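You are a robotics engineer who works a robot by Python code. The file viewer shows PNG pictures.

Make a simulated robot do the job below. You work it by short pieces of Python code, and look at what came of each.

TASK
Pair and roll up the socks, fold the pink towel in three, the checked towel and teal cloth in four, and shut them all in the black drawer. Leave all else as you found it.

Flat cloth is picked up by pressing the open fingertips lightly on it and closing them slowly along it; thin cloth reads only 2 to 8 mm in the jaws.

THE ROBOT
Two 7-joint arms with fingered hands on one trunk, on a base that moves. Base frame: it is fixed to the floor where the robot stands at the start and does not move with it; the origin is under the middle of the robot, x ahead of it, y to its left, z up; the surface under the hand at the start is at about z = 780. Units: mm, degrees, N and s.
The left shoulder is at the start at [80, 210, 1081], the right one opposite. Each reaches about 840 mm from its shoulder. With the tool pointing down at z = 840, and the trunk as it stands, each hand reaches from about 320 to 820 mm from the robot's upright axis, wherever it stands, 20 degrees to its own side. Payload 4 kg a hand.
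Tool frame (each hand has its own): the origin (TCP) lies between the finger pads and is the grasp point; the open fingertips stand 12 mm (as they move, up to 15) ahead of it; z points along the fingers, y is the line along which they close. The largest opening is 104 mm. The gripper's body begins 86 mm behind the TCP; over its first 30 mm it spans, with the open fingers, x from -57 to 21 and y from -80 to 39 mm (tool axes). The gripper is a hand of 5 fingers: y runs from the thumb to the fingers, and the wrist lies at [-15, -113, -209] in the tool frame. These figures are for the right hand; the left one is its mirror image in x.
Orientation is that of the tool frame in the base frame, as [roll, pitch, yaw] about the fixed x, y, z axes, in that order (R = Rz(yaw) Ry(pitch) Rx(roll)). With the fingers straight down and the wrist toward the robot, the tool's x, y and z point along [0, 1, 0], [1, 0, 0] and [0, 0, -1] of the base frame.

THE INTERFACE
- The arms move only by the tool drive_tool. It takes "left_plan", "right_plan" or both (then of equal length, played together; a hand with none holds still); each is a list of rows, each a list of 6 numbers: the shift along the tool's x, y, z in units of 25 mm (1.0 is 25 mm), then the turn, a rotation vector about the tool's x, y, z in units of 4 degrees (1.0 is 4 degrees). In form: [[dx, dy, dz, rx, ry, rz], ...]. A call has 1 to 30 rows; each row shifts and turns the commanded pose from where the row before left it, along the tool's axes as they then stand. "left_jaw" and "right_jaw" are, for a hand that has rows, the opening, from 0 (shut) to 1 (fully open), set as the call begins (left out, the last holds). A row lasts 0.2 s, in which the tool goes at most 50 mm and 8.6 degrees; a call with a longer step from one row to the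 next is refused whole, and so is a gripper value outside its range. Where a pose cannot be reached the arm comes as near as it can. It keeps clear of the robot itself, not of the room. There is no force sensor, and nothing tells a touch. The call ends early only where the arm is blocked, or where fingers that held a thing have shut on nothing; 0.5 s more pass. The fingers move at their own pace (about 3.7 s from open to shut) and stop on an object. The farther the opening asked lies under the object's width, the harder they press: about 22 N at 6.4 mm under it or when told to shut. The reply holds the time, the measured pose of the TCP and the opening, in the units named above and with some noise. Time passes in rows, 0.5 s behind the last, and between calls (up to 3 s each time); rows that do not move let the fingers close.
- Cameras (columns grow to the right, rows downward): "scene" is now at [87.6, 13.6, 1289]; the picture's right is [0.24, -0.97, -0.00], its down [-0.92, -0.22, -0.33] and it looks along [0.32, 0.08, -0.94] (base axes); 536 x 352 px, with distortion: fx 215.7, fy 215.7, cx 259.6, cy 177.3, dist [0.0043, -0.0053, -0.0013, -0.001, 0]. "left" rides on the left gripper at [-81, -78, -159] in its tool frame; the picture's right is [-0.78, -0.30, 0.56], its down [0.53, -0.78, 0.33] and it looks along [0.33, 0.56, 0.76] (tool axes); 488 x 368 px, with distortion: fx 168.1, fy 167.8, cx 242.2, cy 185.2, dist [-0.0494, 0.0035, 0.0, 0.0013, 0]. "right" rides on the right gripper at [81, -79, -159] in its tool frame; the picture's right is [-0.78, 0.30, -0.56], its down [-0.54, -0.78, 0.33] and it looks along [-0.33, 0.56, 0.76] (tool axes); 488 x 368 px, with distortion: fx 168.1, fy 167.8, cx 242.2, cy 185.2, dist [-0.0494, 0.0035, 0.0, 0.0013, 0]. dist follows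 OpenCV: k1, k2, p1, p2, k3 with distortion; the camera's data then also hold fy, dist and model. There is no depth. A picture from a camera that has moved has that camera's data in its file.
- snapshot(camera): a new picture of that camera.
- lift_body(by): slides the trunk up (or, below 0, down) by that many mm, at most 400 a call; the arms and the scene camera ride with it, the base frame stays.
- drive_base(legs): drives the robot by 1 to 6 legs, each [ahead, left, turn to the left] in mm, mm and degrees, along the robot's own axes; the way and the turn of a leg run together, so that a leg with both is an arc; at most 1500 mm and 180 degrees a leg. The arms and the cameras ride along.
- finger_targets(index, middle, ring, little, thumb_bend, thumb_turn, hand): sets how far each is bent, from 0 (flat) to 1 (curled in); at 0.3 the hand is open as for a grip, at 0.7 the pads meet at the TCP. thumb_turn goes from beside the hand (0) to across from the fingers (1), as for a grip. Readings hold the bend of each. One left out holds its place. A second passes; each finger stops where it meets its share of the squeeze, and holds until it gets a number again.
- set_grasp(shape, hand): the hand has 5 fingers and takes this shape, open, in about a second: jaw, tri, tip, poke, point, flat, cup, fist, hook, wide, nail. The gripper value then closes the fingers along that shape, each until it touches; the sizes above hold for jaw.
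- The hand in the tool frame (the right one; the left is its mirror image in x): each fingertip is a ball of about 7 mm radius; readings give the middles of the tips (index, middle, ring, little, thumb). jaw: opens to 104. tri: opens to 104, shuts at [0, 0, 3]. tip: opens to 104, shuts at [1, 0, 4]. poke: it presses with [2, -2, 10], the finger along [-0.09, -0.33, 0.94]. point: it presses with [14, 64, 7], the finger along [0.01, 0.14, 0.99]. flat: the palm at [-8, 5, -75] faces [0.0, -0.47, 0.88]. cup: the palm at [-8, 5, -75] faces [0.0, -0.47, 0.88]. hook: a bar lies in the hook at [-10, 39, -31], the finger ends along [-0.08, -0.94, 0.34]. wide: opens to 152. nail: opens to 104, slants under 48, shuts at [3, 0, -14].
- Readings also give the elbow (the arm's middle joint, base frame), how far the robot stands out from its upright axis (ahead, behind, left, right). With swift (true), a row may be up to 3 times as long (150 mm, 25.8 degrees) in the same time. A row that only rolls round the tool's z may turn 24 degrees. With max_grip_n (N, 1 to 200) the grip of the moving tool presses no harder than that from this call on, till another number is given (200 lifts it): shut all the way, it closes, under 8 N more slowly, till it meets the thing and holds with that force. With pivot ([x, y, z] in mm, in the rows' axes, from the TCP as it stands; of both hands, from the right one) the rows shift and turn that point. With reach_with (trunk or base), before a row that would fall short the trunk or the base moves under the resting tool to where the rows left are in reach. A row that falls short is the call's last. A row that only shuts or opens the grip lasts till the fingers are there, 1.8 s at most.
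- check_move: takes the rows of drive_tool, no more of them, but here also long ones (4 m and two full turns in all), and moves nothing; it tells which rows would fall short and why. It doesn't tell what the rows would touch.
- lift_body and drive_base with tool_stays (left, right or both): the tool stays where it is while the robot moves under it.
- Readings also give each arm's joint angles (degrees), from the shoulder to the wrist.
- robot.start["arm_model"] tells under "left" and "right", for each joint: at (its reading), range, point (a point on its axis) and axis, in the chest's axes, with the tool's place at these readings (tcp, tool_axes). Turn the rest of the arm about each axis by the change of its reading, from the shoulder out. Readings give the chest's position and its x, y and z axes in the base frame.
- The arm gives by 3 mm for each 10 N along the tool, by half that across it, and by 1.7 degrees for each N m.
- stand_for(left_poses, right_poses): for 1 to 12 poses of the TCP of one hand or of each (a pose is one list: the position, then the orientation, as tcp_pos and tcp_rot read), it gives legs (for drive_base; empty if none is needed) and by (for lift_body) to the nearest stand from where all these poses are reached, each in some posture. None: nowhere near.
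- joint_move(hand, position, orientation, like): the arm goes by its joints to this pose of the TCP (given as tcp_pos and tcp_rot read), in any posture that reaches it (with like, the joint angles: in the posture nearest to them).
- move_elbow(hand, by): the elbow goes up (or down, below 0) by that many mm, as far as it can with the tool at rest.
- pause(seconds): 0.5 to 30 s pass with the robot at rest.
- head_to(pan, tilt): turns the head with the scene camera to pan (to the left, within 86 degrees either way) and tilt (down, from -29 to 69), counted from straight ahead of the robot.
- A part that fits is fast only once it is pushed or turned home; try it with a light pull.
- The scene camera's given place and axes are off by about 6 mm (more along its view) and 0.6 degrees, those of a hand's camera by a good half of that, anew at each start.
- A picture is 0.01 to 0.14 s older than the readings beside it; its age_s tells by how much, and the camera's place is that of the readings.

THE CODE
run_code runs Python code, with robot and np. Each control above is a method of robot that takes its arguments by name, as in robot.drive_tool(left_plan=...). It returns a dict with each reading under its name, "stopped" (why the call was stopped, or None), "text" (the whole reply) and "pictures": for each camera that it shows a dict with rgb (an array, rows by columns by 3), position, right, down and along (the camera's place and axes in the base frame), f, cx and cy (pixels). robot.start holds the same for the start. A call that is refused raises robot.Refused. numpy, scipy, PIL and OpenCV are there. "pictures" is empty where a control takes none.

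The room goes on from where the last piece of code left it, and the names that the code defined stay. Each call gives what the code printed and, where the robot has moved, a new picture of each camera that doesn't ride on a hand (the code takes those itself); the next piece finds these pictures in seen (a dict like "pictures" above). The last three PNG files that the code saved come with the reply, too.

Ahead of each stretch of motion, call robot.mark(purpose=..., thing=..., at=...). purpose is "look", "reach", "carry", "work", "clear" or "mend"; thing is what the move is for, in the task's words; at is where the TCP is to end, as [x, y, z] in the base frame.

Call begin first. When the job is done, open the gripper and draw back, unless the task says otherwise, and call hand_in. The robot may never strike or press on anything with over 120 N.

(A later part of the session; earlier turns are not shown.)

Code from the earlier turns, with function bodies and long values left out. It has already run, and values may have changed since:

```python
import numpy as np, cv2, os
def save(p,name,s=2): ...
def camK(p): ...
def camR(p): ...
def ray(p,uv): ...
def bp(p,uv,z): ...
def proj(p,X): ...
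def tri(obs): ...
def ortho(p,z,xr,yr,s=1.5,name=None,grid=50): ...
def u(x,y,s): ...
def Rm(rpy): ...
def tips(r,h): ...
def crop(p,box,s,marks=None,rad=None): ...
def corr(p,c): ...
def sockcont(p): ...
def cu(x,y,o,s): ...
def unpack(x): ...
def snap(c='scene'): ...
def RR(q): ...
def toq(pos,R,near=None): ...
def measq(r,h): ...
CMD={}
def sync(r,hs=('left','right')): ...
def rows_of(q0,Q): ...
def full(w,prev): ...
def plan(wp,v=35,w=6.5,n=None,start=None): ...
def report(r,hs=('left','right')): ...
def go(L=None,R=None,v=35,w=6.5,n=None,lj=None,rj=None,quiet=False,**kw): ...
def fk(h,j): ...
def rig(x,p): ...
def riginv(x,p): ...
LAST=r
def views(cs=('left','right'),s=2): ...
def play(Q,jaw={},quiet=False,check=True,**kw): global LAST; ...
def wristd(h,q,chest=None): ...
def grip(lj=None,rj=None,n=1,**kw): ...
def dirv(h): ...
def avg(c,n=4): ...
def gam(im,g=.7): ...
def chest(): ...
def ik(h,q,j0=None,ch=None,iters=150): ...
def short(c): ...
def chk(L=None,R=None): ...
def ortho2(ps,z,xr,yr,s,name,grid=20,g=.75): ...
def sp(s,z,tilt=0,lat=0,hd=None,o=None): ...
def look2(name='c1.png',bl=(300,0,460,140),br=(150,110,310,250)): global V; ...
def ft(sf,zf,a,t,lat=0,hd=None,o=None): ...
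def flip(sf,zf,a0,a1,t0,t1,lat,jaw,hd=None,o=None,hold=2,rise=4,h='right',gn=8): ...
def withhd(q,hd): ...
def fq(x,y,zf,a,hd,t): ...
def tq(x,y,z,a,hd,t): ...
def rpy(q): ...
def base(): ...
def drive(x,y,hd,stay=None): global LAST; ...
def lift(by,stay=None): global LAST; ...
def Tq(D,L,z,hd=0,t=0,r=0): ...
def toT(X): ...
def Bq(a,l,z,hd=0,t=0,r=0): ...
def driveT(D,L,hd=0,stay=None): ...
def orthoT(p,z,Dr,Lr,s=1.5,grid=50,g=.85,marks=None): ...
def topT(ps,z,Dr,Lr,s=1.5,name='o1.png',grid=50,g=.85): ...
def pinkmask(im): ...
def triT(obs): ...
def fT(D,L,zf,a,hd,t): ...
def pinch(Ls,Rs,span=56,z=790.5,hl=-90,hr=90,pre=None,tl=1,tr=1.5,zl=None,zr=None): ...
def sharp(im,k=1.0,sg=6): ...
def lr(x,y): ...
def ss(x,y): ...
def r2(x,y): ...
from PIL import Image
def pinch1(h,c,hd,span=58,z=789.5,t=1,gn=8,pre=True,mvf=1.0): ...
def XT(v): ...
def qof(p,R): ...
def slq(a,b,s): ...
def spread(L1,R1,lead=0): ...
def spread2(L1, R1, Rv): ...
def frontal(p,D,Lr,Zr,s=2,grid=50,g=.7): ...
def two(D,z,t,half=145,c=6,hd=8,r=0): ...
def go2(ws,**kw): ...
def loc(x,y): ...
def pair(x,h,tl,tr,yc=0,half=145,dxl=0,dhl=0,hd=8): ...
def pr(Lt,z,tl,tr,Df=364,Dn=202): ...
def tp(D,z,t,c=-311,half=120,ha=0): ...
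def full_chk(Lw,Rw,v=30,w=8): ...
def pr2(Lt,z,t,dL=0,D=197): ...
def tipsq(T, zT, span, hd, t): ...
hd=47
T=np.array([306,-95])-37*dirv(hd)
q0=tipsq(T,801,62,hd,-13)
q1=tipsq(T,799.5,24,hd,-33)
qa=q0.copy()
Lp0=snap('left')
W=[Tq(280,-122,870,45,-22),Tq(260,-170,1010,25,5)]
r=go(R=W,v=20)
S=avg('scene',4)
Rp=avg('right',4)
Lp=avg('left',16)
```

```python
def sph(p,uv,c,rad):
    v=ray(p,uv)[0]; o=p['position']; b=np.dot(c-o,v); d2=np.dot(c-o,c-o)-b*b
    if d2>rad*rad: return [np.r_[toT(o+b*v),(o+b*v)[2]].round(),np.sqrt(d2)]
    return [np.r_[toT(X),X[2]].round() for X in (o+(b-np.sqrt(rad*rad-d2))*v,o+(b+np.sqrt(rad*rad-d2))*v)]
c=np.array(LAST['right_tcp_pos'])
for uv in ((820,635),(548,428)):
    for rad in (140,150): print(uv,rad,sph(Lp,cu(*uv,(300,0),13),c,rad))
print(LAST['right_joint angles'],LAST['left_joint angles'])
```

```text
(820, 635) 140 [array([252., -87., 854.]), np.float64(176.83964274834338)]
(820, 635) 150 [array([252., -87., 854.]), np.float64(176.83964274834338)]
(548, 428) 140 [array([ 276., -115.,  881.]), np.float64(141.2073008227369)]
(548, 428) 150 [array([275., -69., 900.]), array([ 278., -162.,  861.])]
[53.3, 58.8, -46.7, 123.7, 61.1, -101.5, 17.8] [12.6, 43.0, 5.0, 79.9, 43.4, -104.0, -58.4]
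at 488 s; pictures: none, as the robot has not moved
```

```python
Lp_a=Lp
Lw=[Tq(310,110,925,-10,5,-35),Tq(215,-5,925,28,0,-80)]
Rw=[Tq(265,-170,1045,25,7),Tq(270,-170,1075,25,10)]
if full_chk(Lw,Rw):
    robot.mark(purpose='mend',thing='teal cloth',at=Lw[-1][:3].round().tolist())
    r=go(L=Lw,R=Rw,v=30,w=8,lj=.3)
    print(r['left_joint angles'],r['right_joint angles'])
    for i in range(8): snap('scene')
    S=avg('scene',4); Lp=avg('left',6); Rp=avg('right',4)
    Image.fromarray(gam(np.hstack([cv2.resize(p['rgb'],None,fx=2,fy=2,interpolation=cv2.INTER_CUBIC) for p in (Lp,Rp)]),.6)).save('r.png')
    Image.fromarray(gam(crop(S,(250,80,410,240),6),.6)).save('s.png')
```

```text
15 every row is in reach
left t 492.4 q [505.8, 23.9, 924.7, 35.1, -0.2, -79.9] err [-0.0, 0.8, -0.3, -0.4, -0.2, 0.1] w 31.7 elb [8.0, 212.0, 888.0]
right t 492.4 q [581.4, -133.7, 1074.1, 32.4, 9.9, 0.2] err [-0.5, -0.4, -0.9, -0.1, -0.1, 0.2] w 0.0 elb [416.0, -405.0, 1025.0]
[-4.1, -29.1, -25.2, 124.5, -10.9, -15.7, 82.8] [52.1, 70.1, -40.2, 119.9, 69.6, -100.5, 21.9]
at 493 s; pictures: scene, r.png, s.png
```

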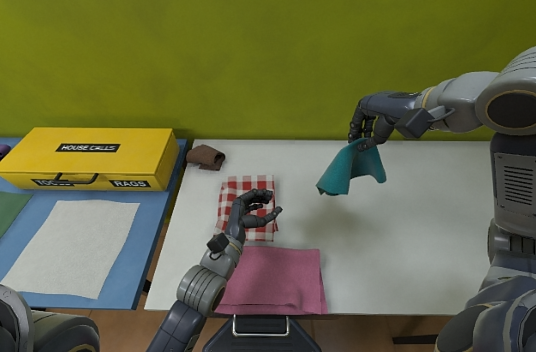

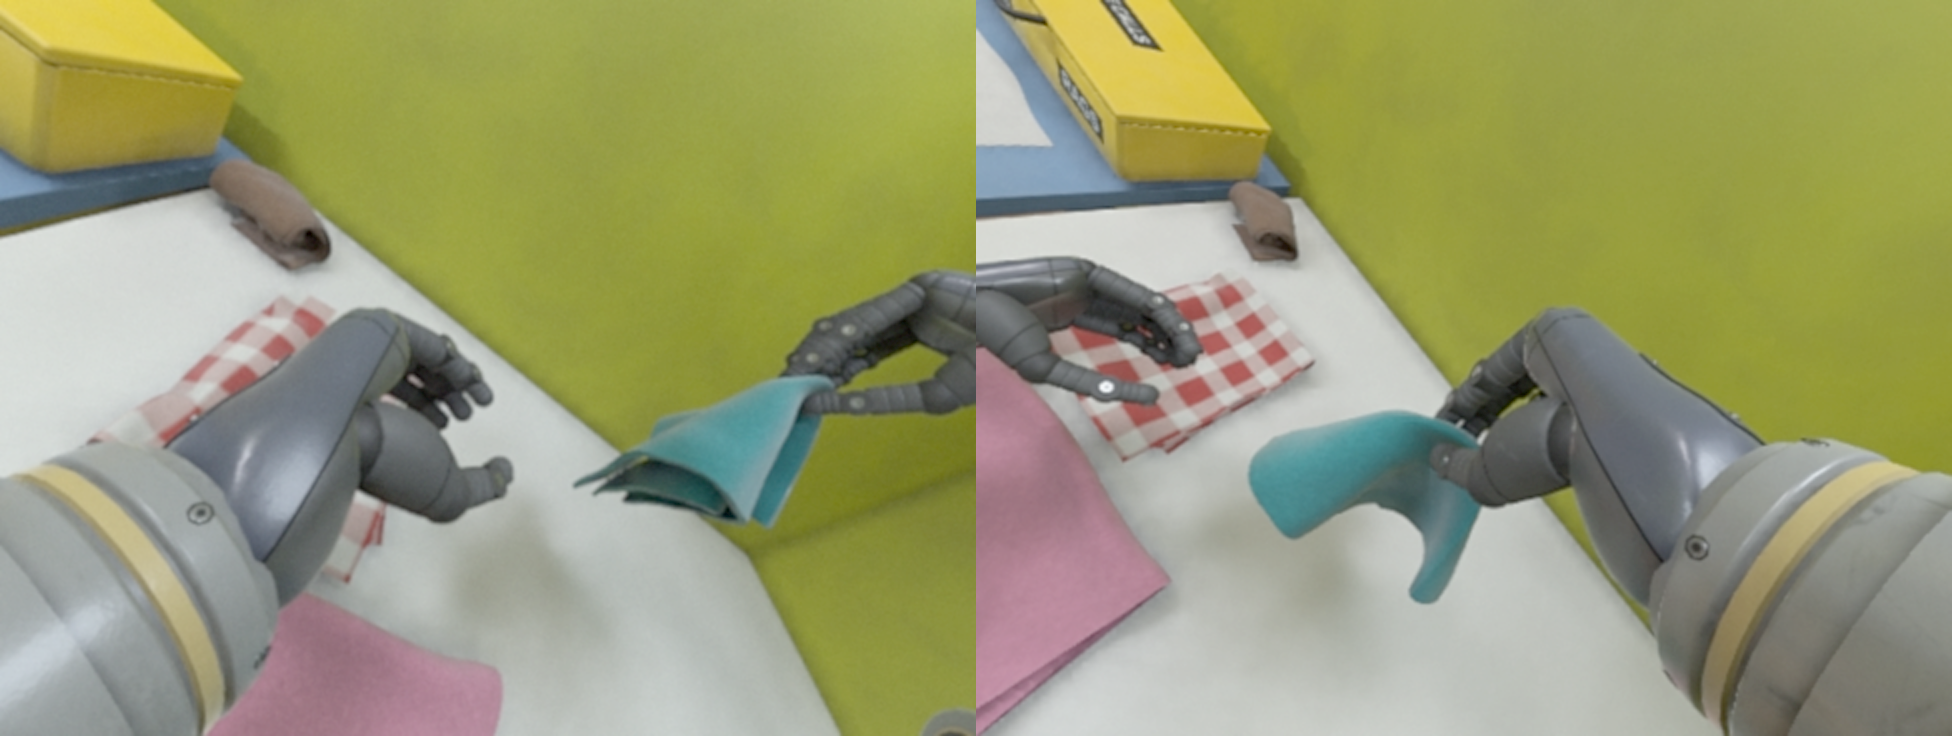

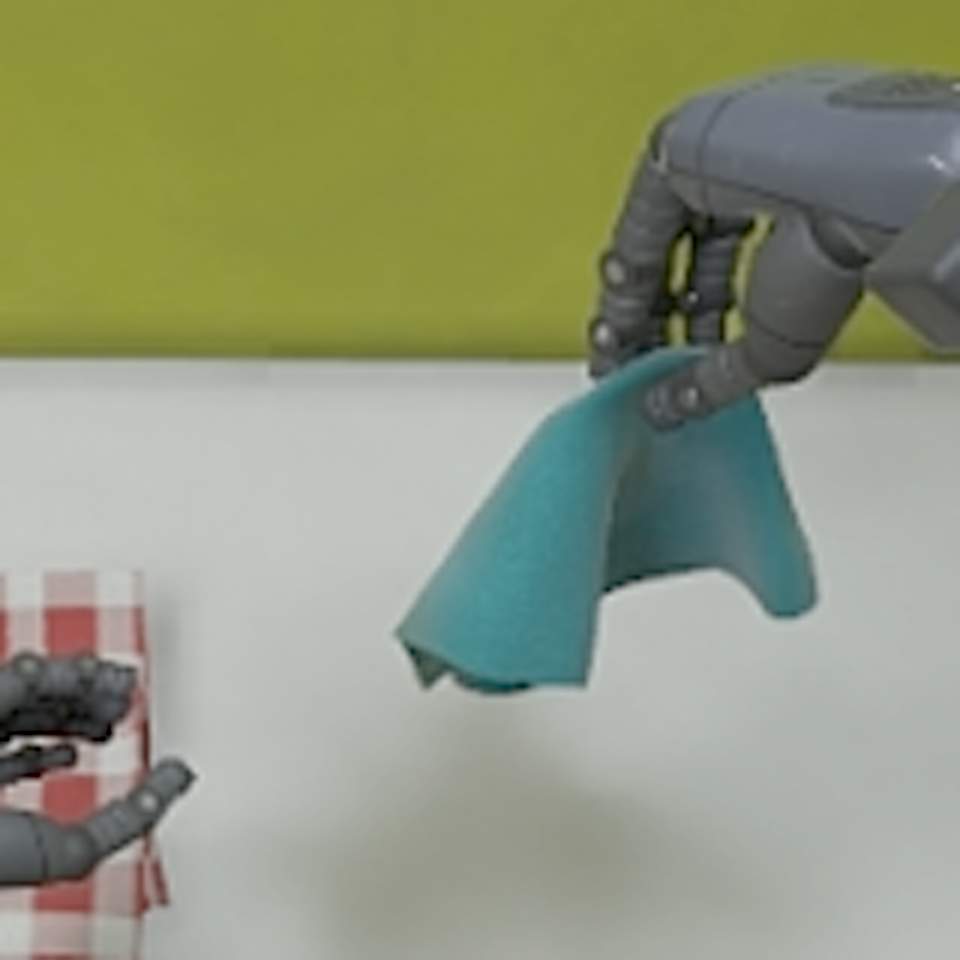

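```python
Lp=avg('left',14); S=avg('scene',10)
Image.fromarray(gam(crop(Lp,(278,180,420,272),10),.5)).save('l.png')
Image.fromarray(gam(crop(S,(305,150,365,205),16),.5)).save('s.png')
```

```text
at 493 s; pictures: l.png, s.png
```

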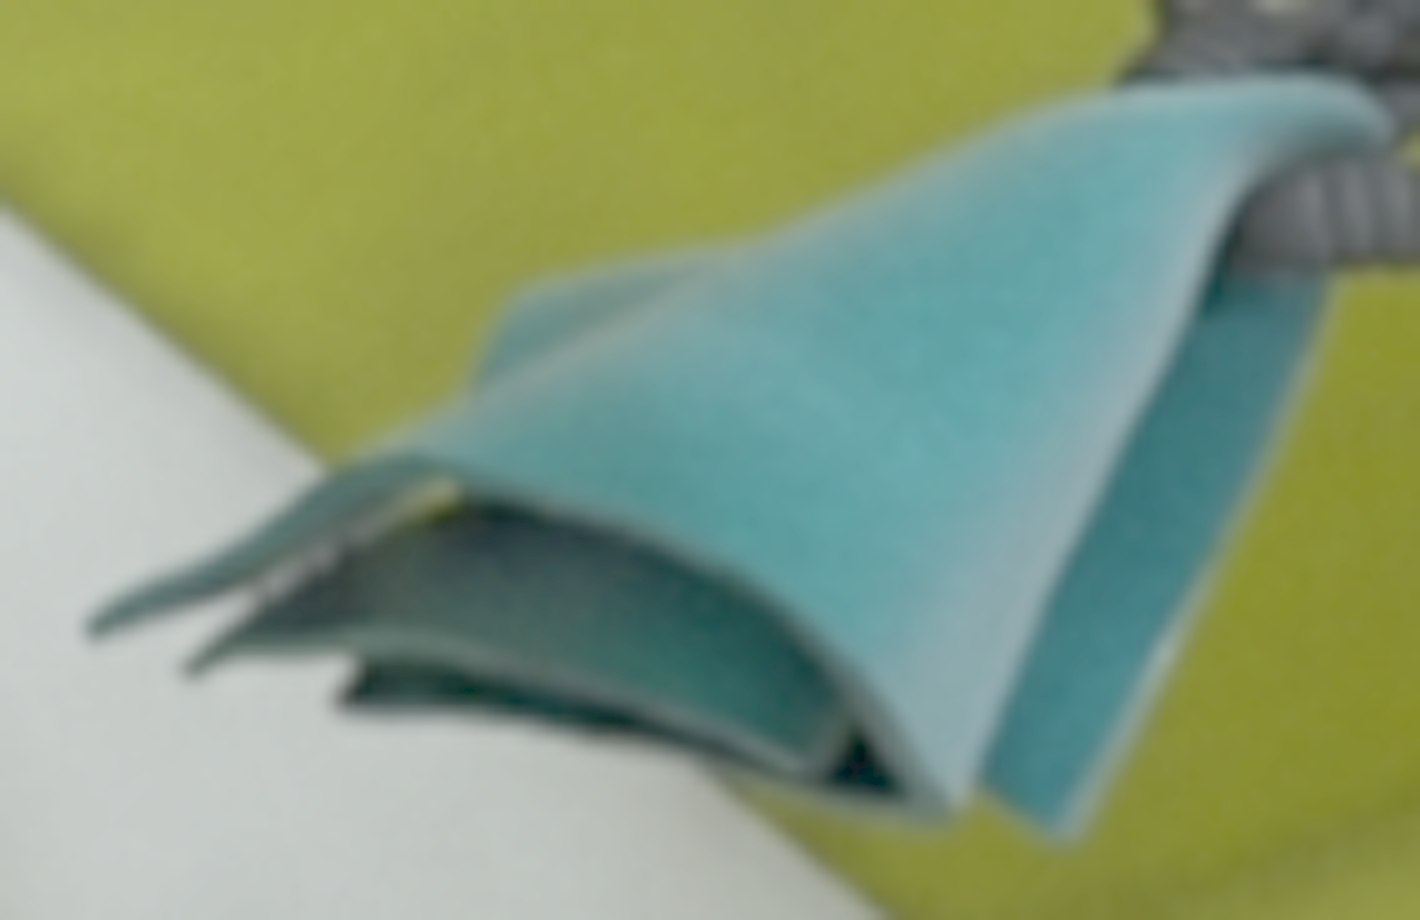

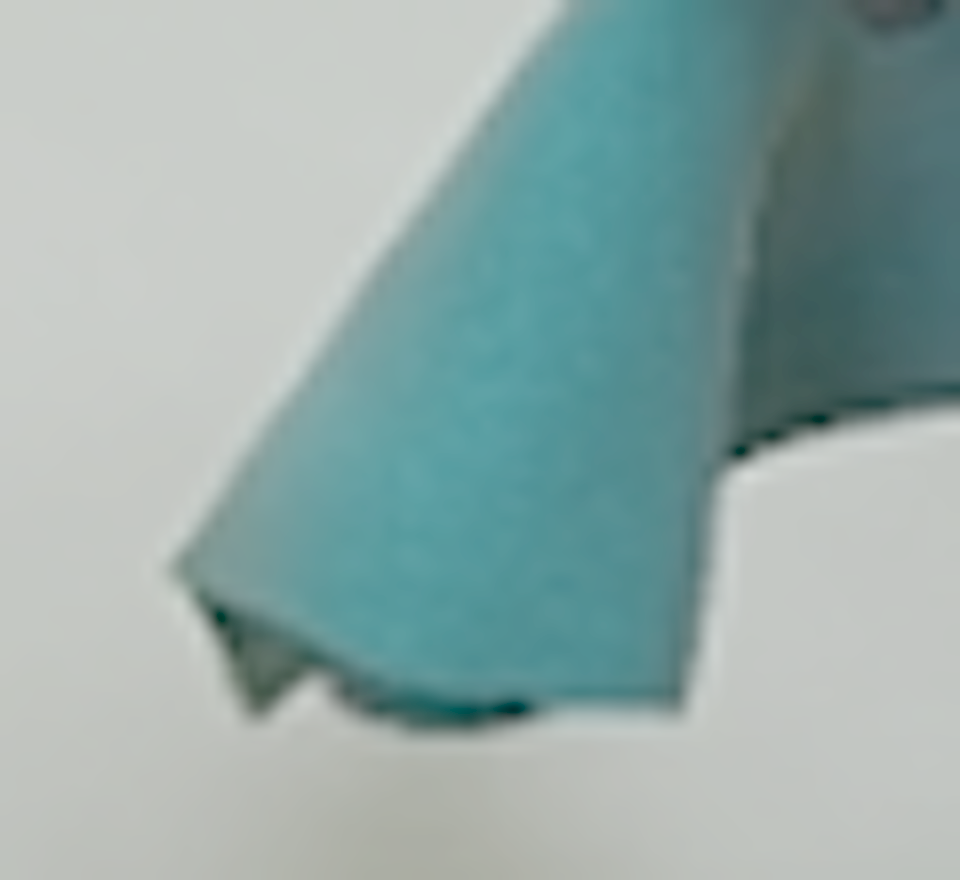

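```python
oL=(278,180); oS=(305,150)
for k,a,b in (('c1',(88,637),(258,720)),('edge',(410,455),(178,572)),('foldend',(945,820),(685,710)),('notch',(235,592),(315,672)),('c2?',(185,672),(315,672))):
    print(k,triT([(Lp,cu(*a,oL,10)),(S,cu(*b,oS,16))]))
c=np.array(LAST['right_tcp_pos'])
for k,a in (('c2',(185,672)),('c4',(338,710))):
    print(k,sph(Lp,cu(*a,oL,10),c,172))
print(np.r_[toT(Lp['position']),Lp['position'][2]])
```

```text
c1 (array([ 261.4, -135.5,  890.5]), array([0.3, 0.2]))
edge (array([ 236.6, -103.6,  966.1]), array([0., 0.]))
foldend (array([ 196.5, -160. ,  991.6]), array([0.2, 0.1]))
notch (array([ 253.9, -136.3,  918.9]), array([1.5, 0.9]))
c2? (array([ 257. , -143.1,  904. ]), array([2.5, 1.5]))
c2 [array([211., -89., 934.]), array([ 248., -137.,  907.])]
c4 [array([186., -72., 960.]), array([ 269., -194.,  904.])]
[  81.81521076   81.21020559 1031.57174815]
at 493 s; pictures: none, as the robot has not moved
```

```python
g=Tq(260,-132.5,915,37,0,-86); p=g.copy(); p[:3]-=RR(g)[:,2]*50
r=go(L=[p,g],v=[28,12],lj=.2)
Lp=avg('left',6); S=avg('scene',4)
Image.fromarray(gam(crop(Lp,(205,165,345,275),10),.5)).save('l.png')
Image.fromarray(gam(crop(S,(290,150,365,215),13),.5)).save('s.png')
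```

```text
left t 495.5 q [567.3, -96.5, 914.8, 44.5, -0.1, -85.7] err [0.2, 0.9, -0.2, 0.0, -0.1, 0.3] w 20.8 elb [92.0, 139.0, 861.0]
at 496 s; pictures: scene, l.png, s.png
```

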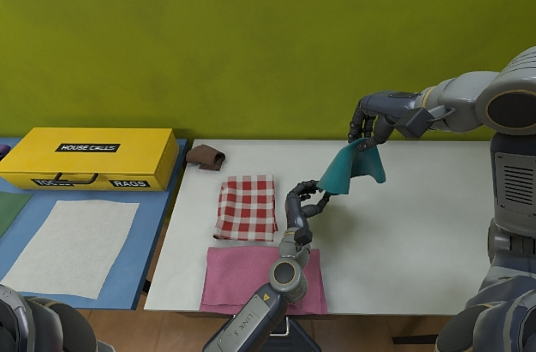

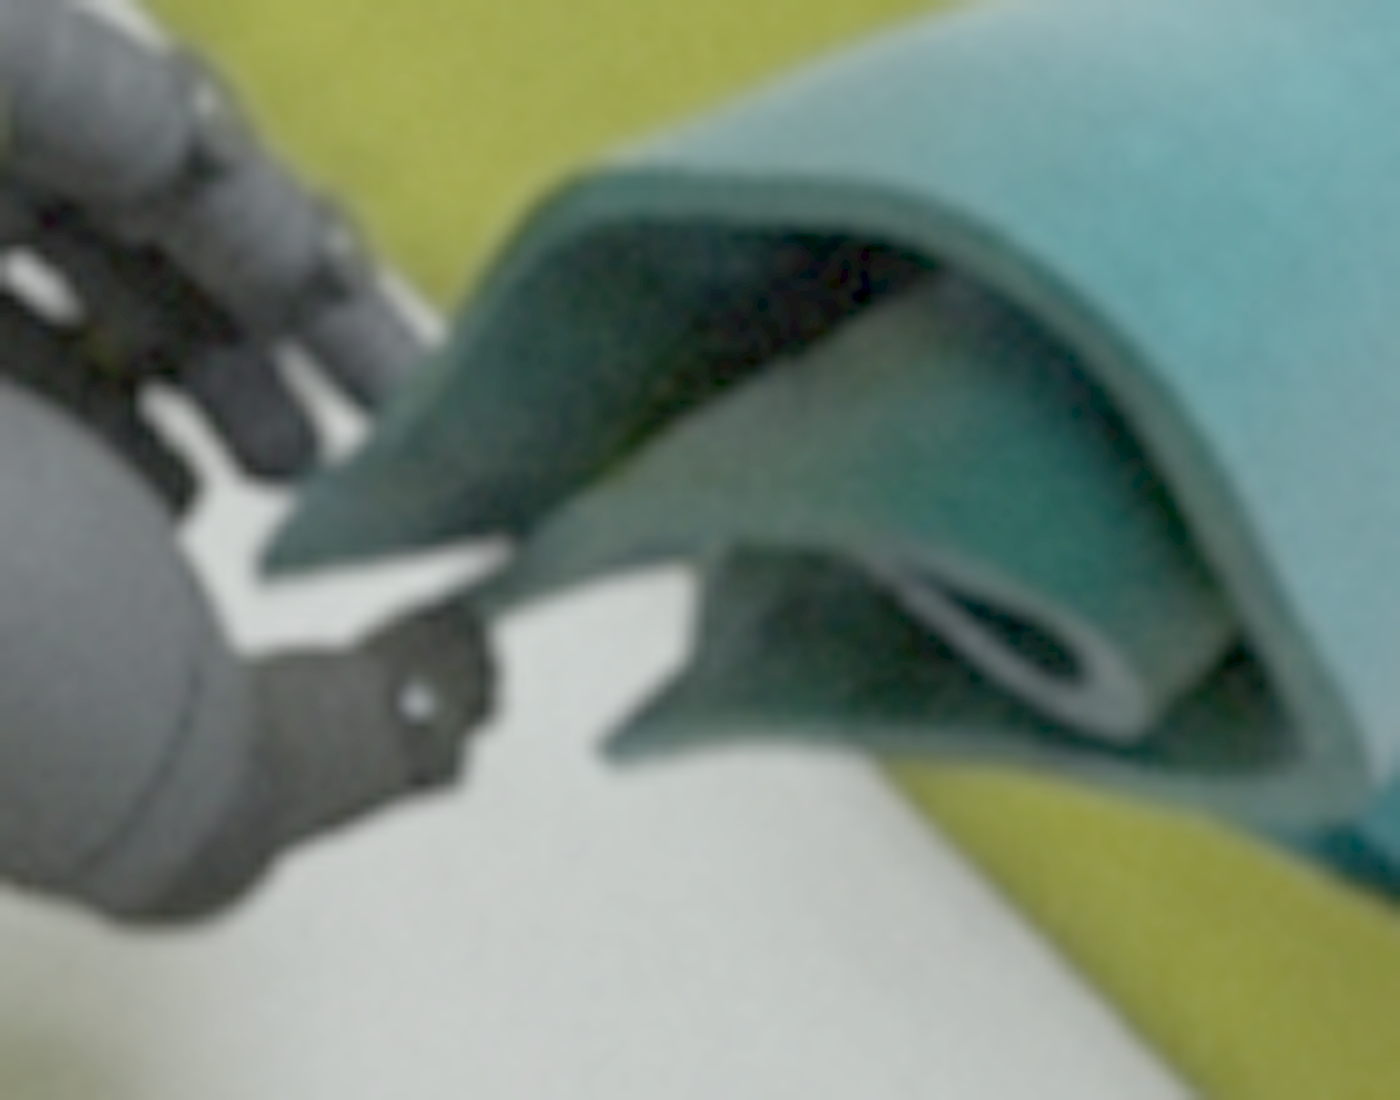

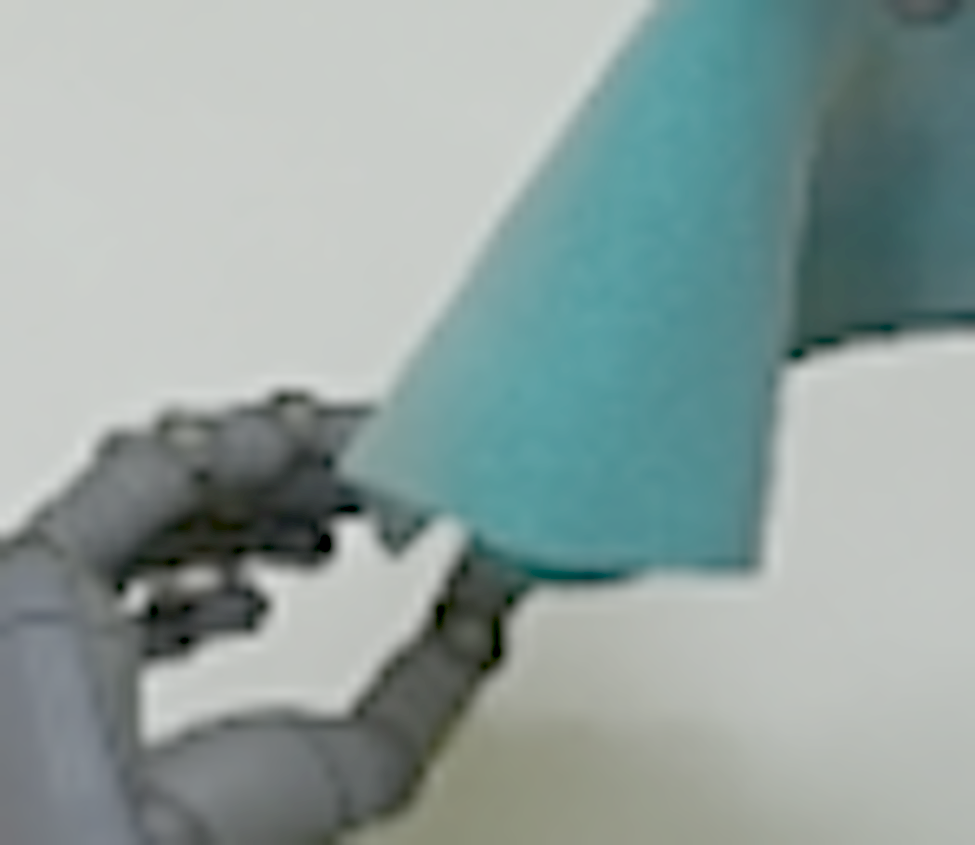

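```python
r=grip(lj=0,n=3,max_grip_n=8,quiet=True); r=grip(lj=0)
print(r['left_fingertips'],r['right_fingertips'][4])
Lp=avg('left',4)
Image.fromarray(gam(crop(Lp,(205,165,345,275),8),.5)).save('l.png')
```

```text
left t 498.6 q [566.9, -96.3, 915.0, 44.5, -0.1, -85.8] err [-0.2, 1.1, 0.0, 0.0, -0.1, 0.2] w 0.0 elb [92.0, 139.0, 861.0]
[[-7.0, 2.0, 3.9], [12.3, 4.6, 5.0], [27.1, -0.7, 0.6], [43.7, 2.5, -11.8], [0.4, -10.9, 4.1]] [-1.1, -14.4, 2.9]
at 499 s; pictures: scene, l.png
```

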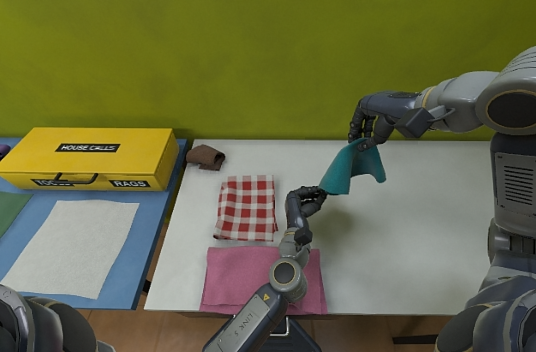

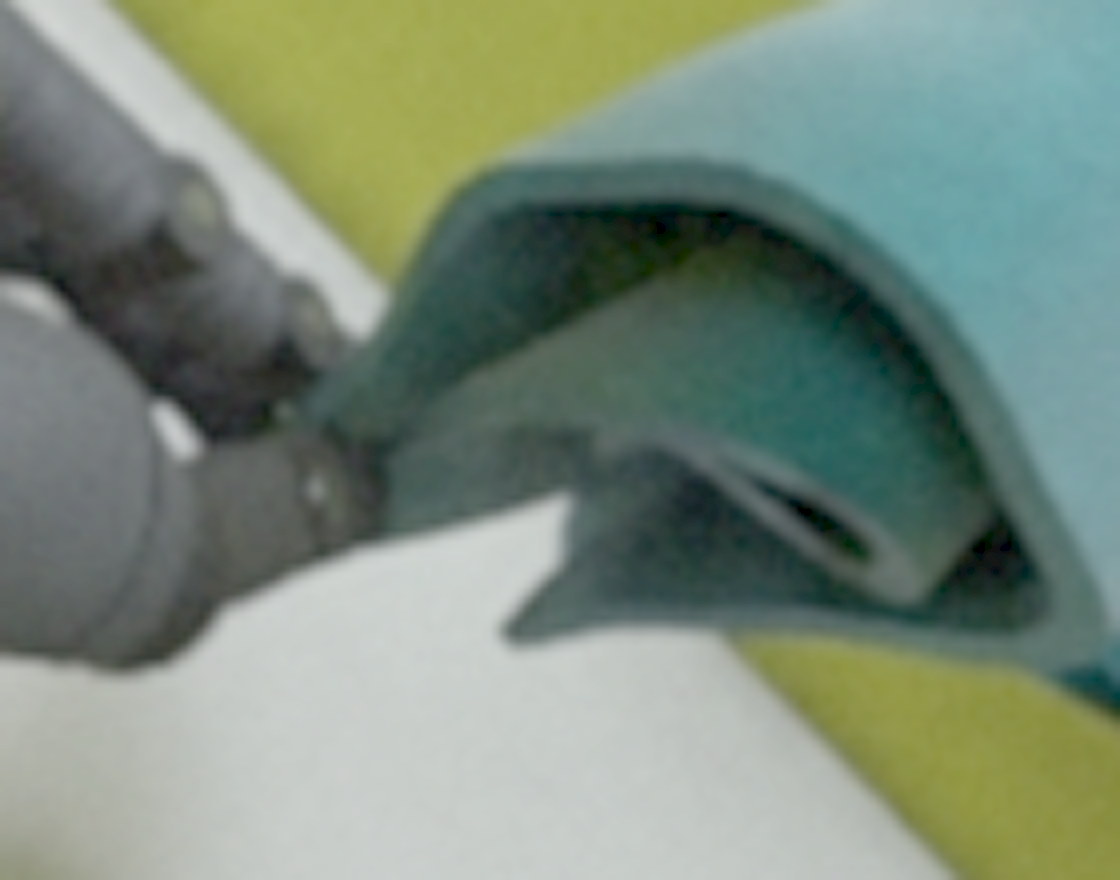

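```python
robot.mark(purpose='mend',thing='teal cloth',at=Tq(230,-290,1220)[:3].round().tolist())
r=driveT(-270,-215,0)
print(toT(r['robot x, y, heading'][:2]))
for h in ('left','right'): print(h,toT(CMD[h][:3]),CMD[h][2:])
L0,R0=CMD['left'].copy(),CMD['right'].copy()
L1=Tq(235,-300,1110,-25,45); R1=Tq(235,-440,1060,45,25)
Lw=[];Rw=[]; d0=R0[:3]-L0[:3]; d1=R1[:3]-L1[:3]; print(np.linalg.norm(d0))
for s in (.25,.5,.75,1):
    m=(1-s)*(L0[:3]+R0[:3])/2+s*(L1[:3]+R1[:3])/2
    d=(1-s)*d0+s*d1; d=d/np.linalg.norm(d)*150
    Lw.append(qof(m-d/2,slq(L0,L1,s))); Rw.append(qof(m+d/2,slq(R0,R1,s)))
full_chk(Lw,Rw,22,7)
```

```text
base [53.2, -249.6, 7.4] chest z 1141.1
left t 501.1 q [501.4, -348.0, 915.0, 44.0, -0.1, -85.7] err [0.0, 0.0, 0.0, 0.0, 0.0, 0.0] w 0.0 elb [29.0, -107.0, 861.0]
right t 501.1 q [515.6, -386.2, 1074.2, 31.8, 9.9, 0.2] err [0.0, 0.0, 0.0, 0.0, 0.0, 0.0] w 0.0 elb [348.0, -655.0, 1025.0]
[-269.33637047 -216.2949827 ]
left [ 162.18543908 -372.35499641] [ 9.15000000e+02  4.40036581e+01 -9.74640289e-02 -8.57011026e+01]
right [ 171.27785557 -412.08166204] [1.07420000e+03 3.17650945e+01 9.89993908e+00 2.03023126e-01]
164.33356321823007
13 every row is in reach
at 502 s; pictures: scene
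```

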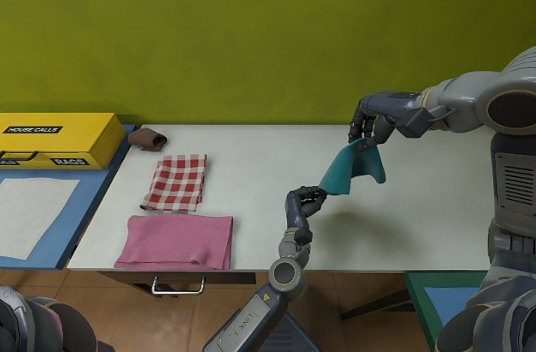

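```python
r=go(L=Lw,R=Rw,v=22,w=7)
r=go(L=Tq(235,-300,1125,-24,47),R=Tq(232,-443,1062,45,25),n=4,rj=.36,quiet=True)
Lw=[Tq(238,-295,1170,-22,52),Tq(245,-285,1225,-20,58)]
Rw=[Tq(205,-520,1050,25,15,25),Tq(160,-530,985,-25,0,75)]
if full_chk(Lw,Rw):
    r=go(L=Lw,R=Rw,v=28,w=8)
    print(r['left_fingertips'][4],r['right_joint angles'])
    for i in range(20): snap('scene')
```

```text
left t 505.9 q [564.4, -264.3, 1110.6, -17.5, 45.1, -0.1] err [0.3, 1.8, 0.4, 0.0, 0.1, -0.1] w 0.0 elb [168.0, -260.0, 953.0]
right t 505.9 q [583.0, -405.1, 1059.5, 52.7, 24.9, -0.2] err [0.5, 1.1, -0.3, 0.2, -0.1, -0.2] w 0.0 elb [315.0, -633.0, 959.0]
12 every row is in reach
left t 511.3 q [571.9, -248.6, 1225.7, -12.8, 58.0, 0.4] err [-0.2, 2.0, 0.7, -0.3, -0.0, 0.4] w 0.0 elb [185.0, -291.0, 1008.0]
right t 511.3 q [519.8, -504.0, 985.0, -17.5, -0.1, 75.1] err [-0.0, 0.6, 0.0, -0.0, -0.1, 0.1] w 37.3 elb [170.0, -503.0, 846.0]
[0.0, -10.2, 3.3] [78.7, 13.7, -25.4, 110.7, 80.2, -86.1, 25.7]
at 514 s; pictures: scene
```

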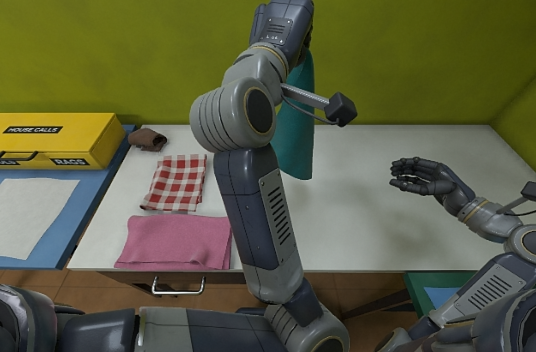

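```python
S=avg('scene',6); Lp=avg('left',4); Rp=avg('right',6)
Image.fromarray(gam(np.hstack([cv2.resize(p['rgb'],None,fx=2,fy=2,interpolation=cv2.INTER_CUBIC) for p in (Lp,Rp)]),.6)).save('r.png')
Image.fromarray(gam(crop(S,(230,10,390,210),6),.6)).save('s.png')
```

```text
at 514 s; pictures: r.png, s.png
```

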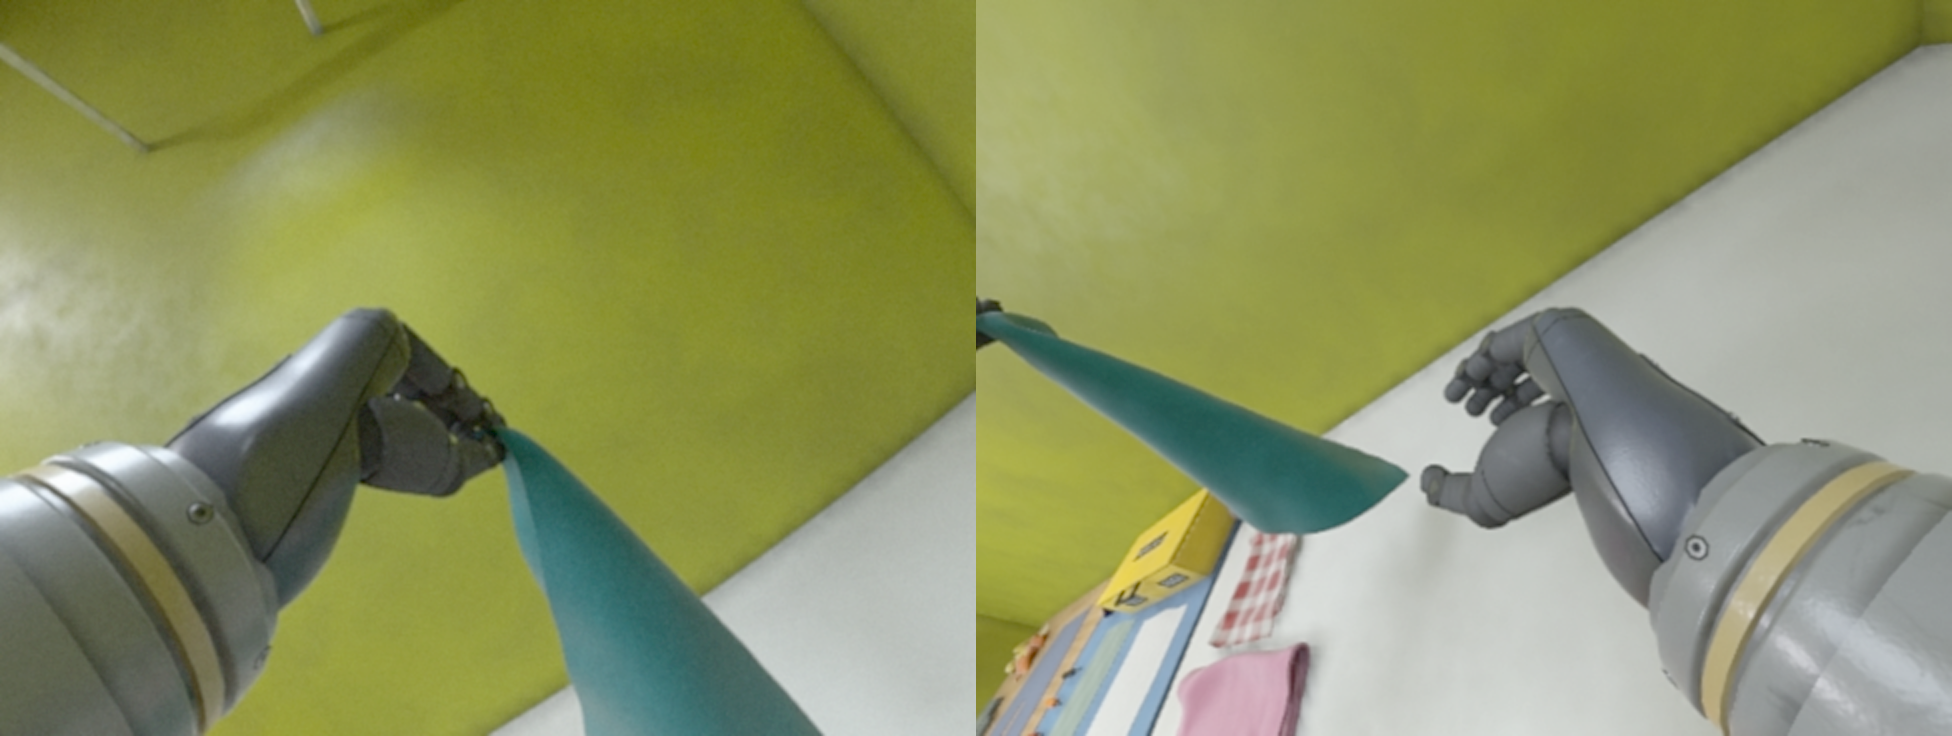

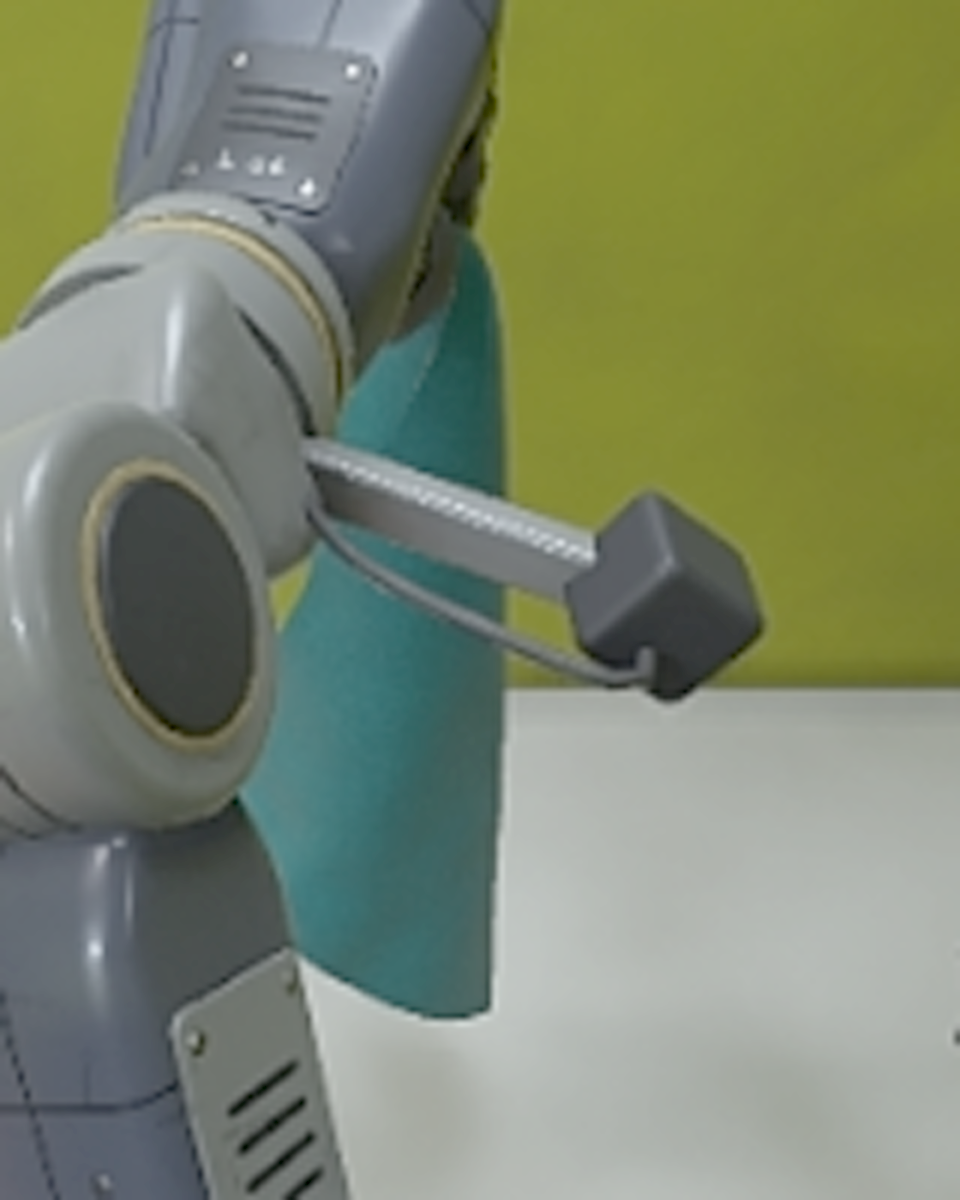

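```python
A=Tq(325,-175,1178,-72,42,12); E=Tq(58,-438,835,-135,0,58)
def mid(D,L,z,s): return qof(Tq(D,L,z)[:3],slq(A,E,s))
Lw=[A,mid(285,-215,1145,.15),mid(195,-303,1045,.45)]
Lall=Lw+[mid(120,-377,935,.75),E]
Rw=[Tq(180,-590,975,5,5,45),Tq(200,-620,965,25,10,20),Tq(210,-630,960,35,12,10)]
print(np.round(Lall))
if full_chk(Lall,Rw+[Rw[-1]]*2,22,7):
    r=go(L=Lw[:1],R=Rw[:1],v=20,w=6)
    for i in range(12): snap('scene')
    S=avg('scene',3); Lp=avg('left',3); Rp=avg('right',3)
    Image.fromarray(gam(np.hstack([cv2.resize(p['rgb'],None,fx=2,fy=2,interpolation=cv2.INTER_CUBIC) for p in (Lp,Rp)]),.6)).save('r.png')
    Image.fromarray(gam(crop(S,(170,10,350,210),6),.6)).save('s.png')
```

```text
[[ 637. -131. 1178.  -64.   42.   12.]
 [ 603. -176. 1145.  -78.   39.   23.]
 [ 525. -275. 1045. -100.   29.   41.]
 [ 460. -358.  935. -117.   14.   52.]
 [ 407. -427.  835. -128.    0.   58.]]
37 left hand would fall short: row 1, 2, 3, 4, 5, 6, 7, 8, 9, 10, 11, 12, 13, 14, 15, 16, 17, 18, 19 (row 1: joint 1, 2 at its end (1 is at the shoulder); short by 22.0 mm and 6.0 degrees; another posture of the arm reaches the last pose; with reach_with the robot looks for a place from which the rows
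at 514 s; pictures: scene
```

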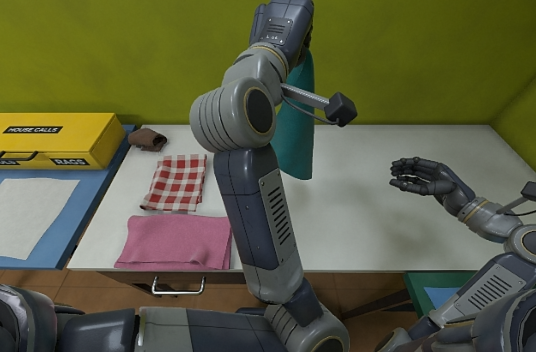

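```python
print(LAST['left_joint angles'],LAST['left_elbow'],LAST['chest position'])
for j0 in ([-30,60,0,110,0,-80,0],[0,50,0,110,0,-80,0]):
    for q in (CMD['left'],A):
        j,e,p=ik('left',q,j0=j0); print(j.round(),round(e,1),np.r_[toT(p[3]),p[3][2]].round())
```

```text
[102.4, -66.4, -136.4, 113.9, -29.0, -57.0, -30.6] [185.0, -291.0, 1008.0] [56.9, -252.7, 1141.3]
[-35.  53.  -5. 113. -20. -73.   8.] 0.0 [  -2. -140.  944.]
[ -7.  67.  19.  80.  52. -96. -47.] 0.0 [  78.  -49. 1008.]
[-23.  55. -18. 113. -16. -76.  18.] 0.0 [ 29. -98. 953.]
[  1.  65.   7.  80.  61. -90. -43.] 0.0 [ 77.  -9. 999.]
at 514 s; pictures: none, as the robot has not moved
```

```python
r=lift(170,'both'); print(r['left_joint angles'],r['right_joint angles'])
Rw=[Tq(170,-560,985,-10,3,60),Tq(185,-600,975,10,6,40),Tq(200,-620,965,25,10,20),Tq(210,-630,960,35,12,10)]
for via in (Tq(225,-200,1205,-30,70),Tq(200,-190,1200,-30,80),Tq(180,-190,1200,-30,85)):
    full_chk([via,A]+Lall[1:],Rw+[Rw[-1]]*2,24,8)
full_chk([A]+Lall[1:],Rw+[Rw[-1]],24,8)
```

```text
chest z 1309.5
left t 516.9 q [572.5, -249.5, 1223.8, -12.8, 58.1, 0.4] err [0.0, 0.0, 0.0, 0.0, 0.0, 0.0] w 0.0 elb [107.0, -188.0, 1051.9]
right t 516.9 q [519.7, -503.3, 984.0, -17.3, -0.1, 75.0] err [0.0, 0.0, 0.0, 0.0, 0.0, 0.0] w 37.3 elb [149.0, -441.0, 1009.0]
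[89.0, -32.5, -116.6, 115.5, -14.9, -32.0, -17.3] [80.2, 1.2, -24.5, 88.0, 78.6, -83.1, -8.6]
38 every row is in reach
42 every row is in reach
44 every row is in reach
37 left hand would fall short: row 3, 4, 5, 6, 7, 8, 9, 10, 11, 12, 13, 14, 15, 16, 17 (row 3: joint 1, 2 at its end (1 is at the shoulder); short by 25.0 mm and 7.0 degrees; another posture of the arm reaches the last pose; with reach_with the robot looks for a place from which the rows are in reach)
at 517 s; pictures: scene
```

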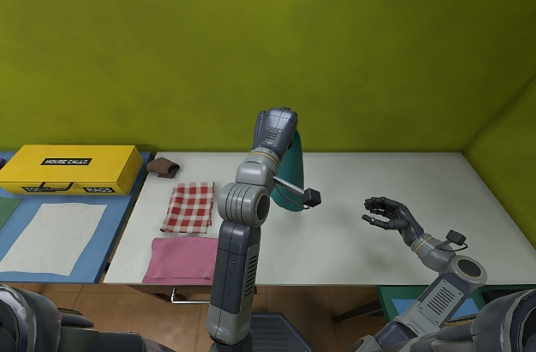

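```python
S=avg('scene',3)
Image.fromarray(gam(cv2.resize(S['rgb'],None,fx=2.5,fy=2.5,interpolation=cv2.INTER_CUBIC))).save('s.png')
V=views()
topT([S],780,(-60,620),(-620,340),1.2,'o1.png')
```

```text
at 517 s; pictures: s.png, hands.png, o1.png
```

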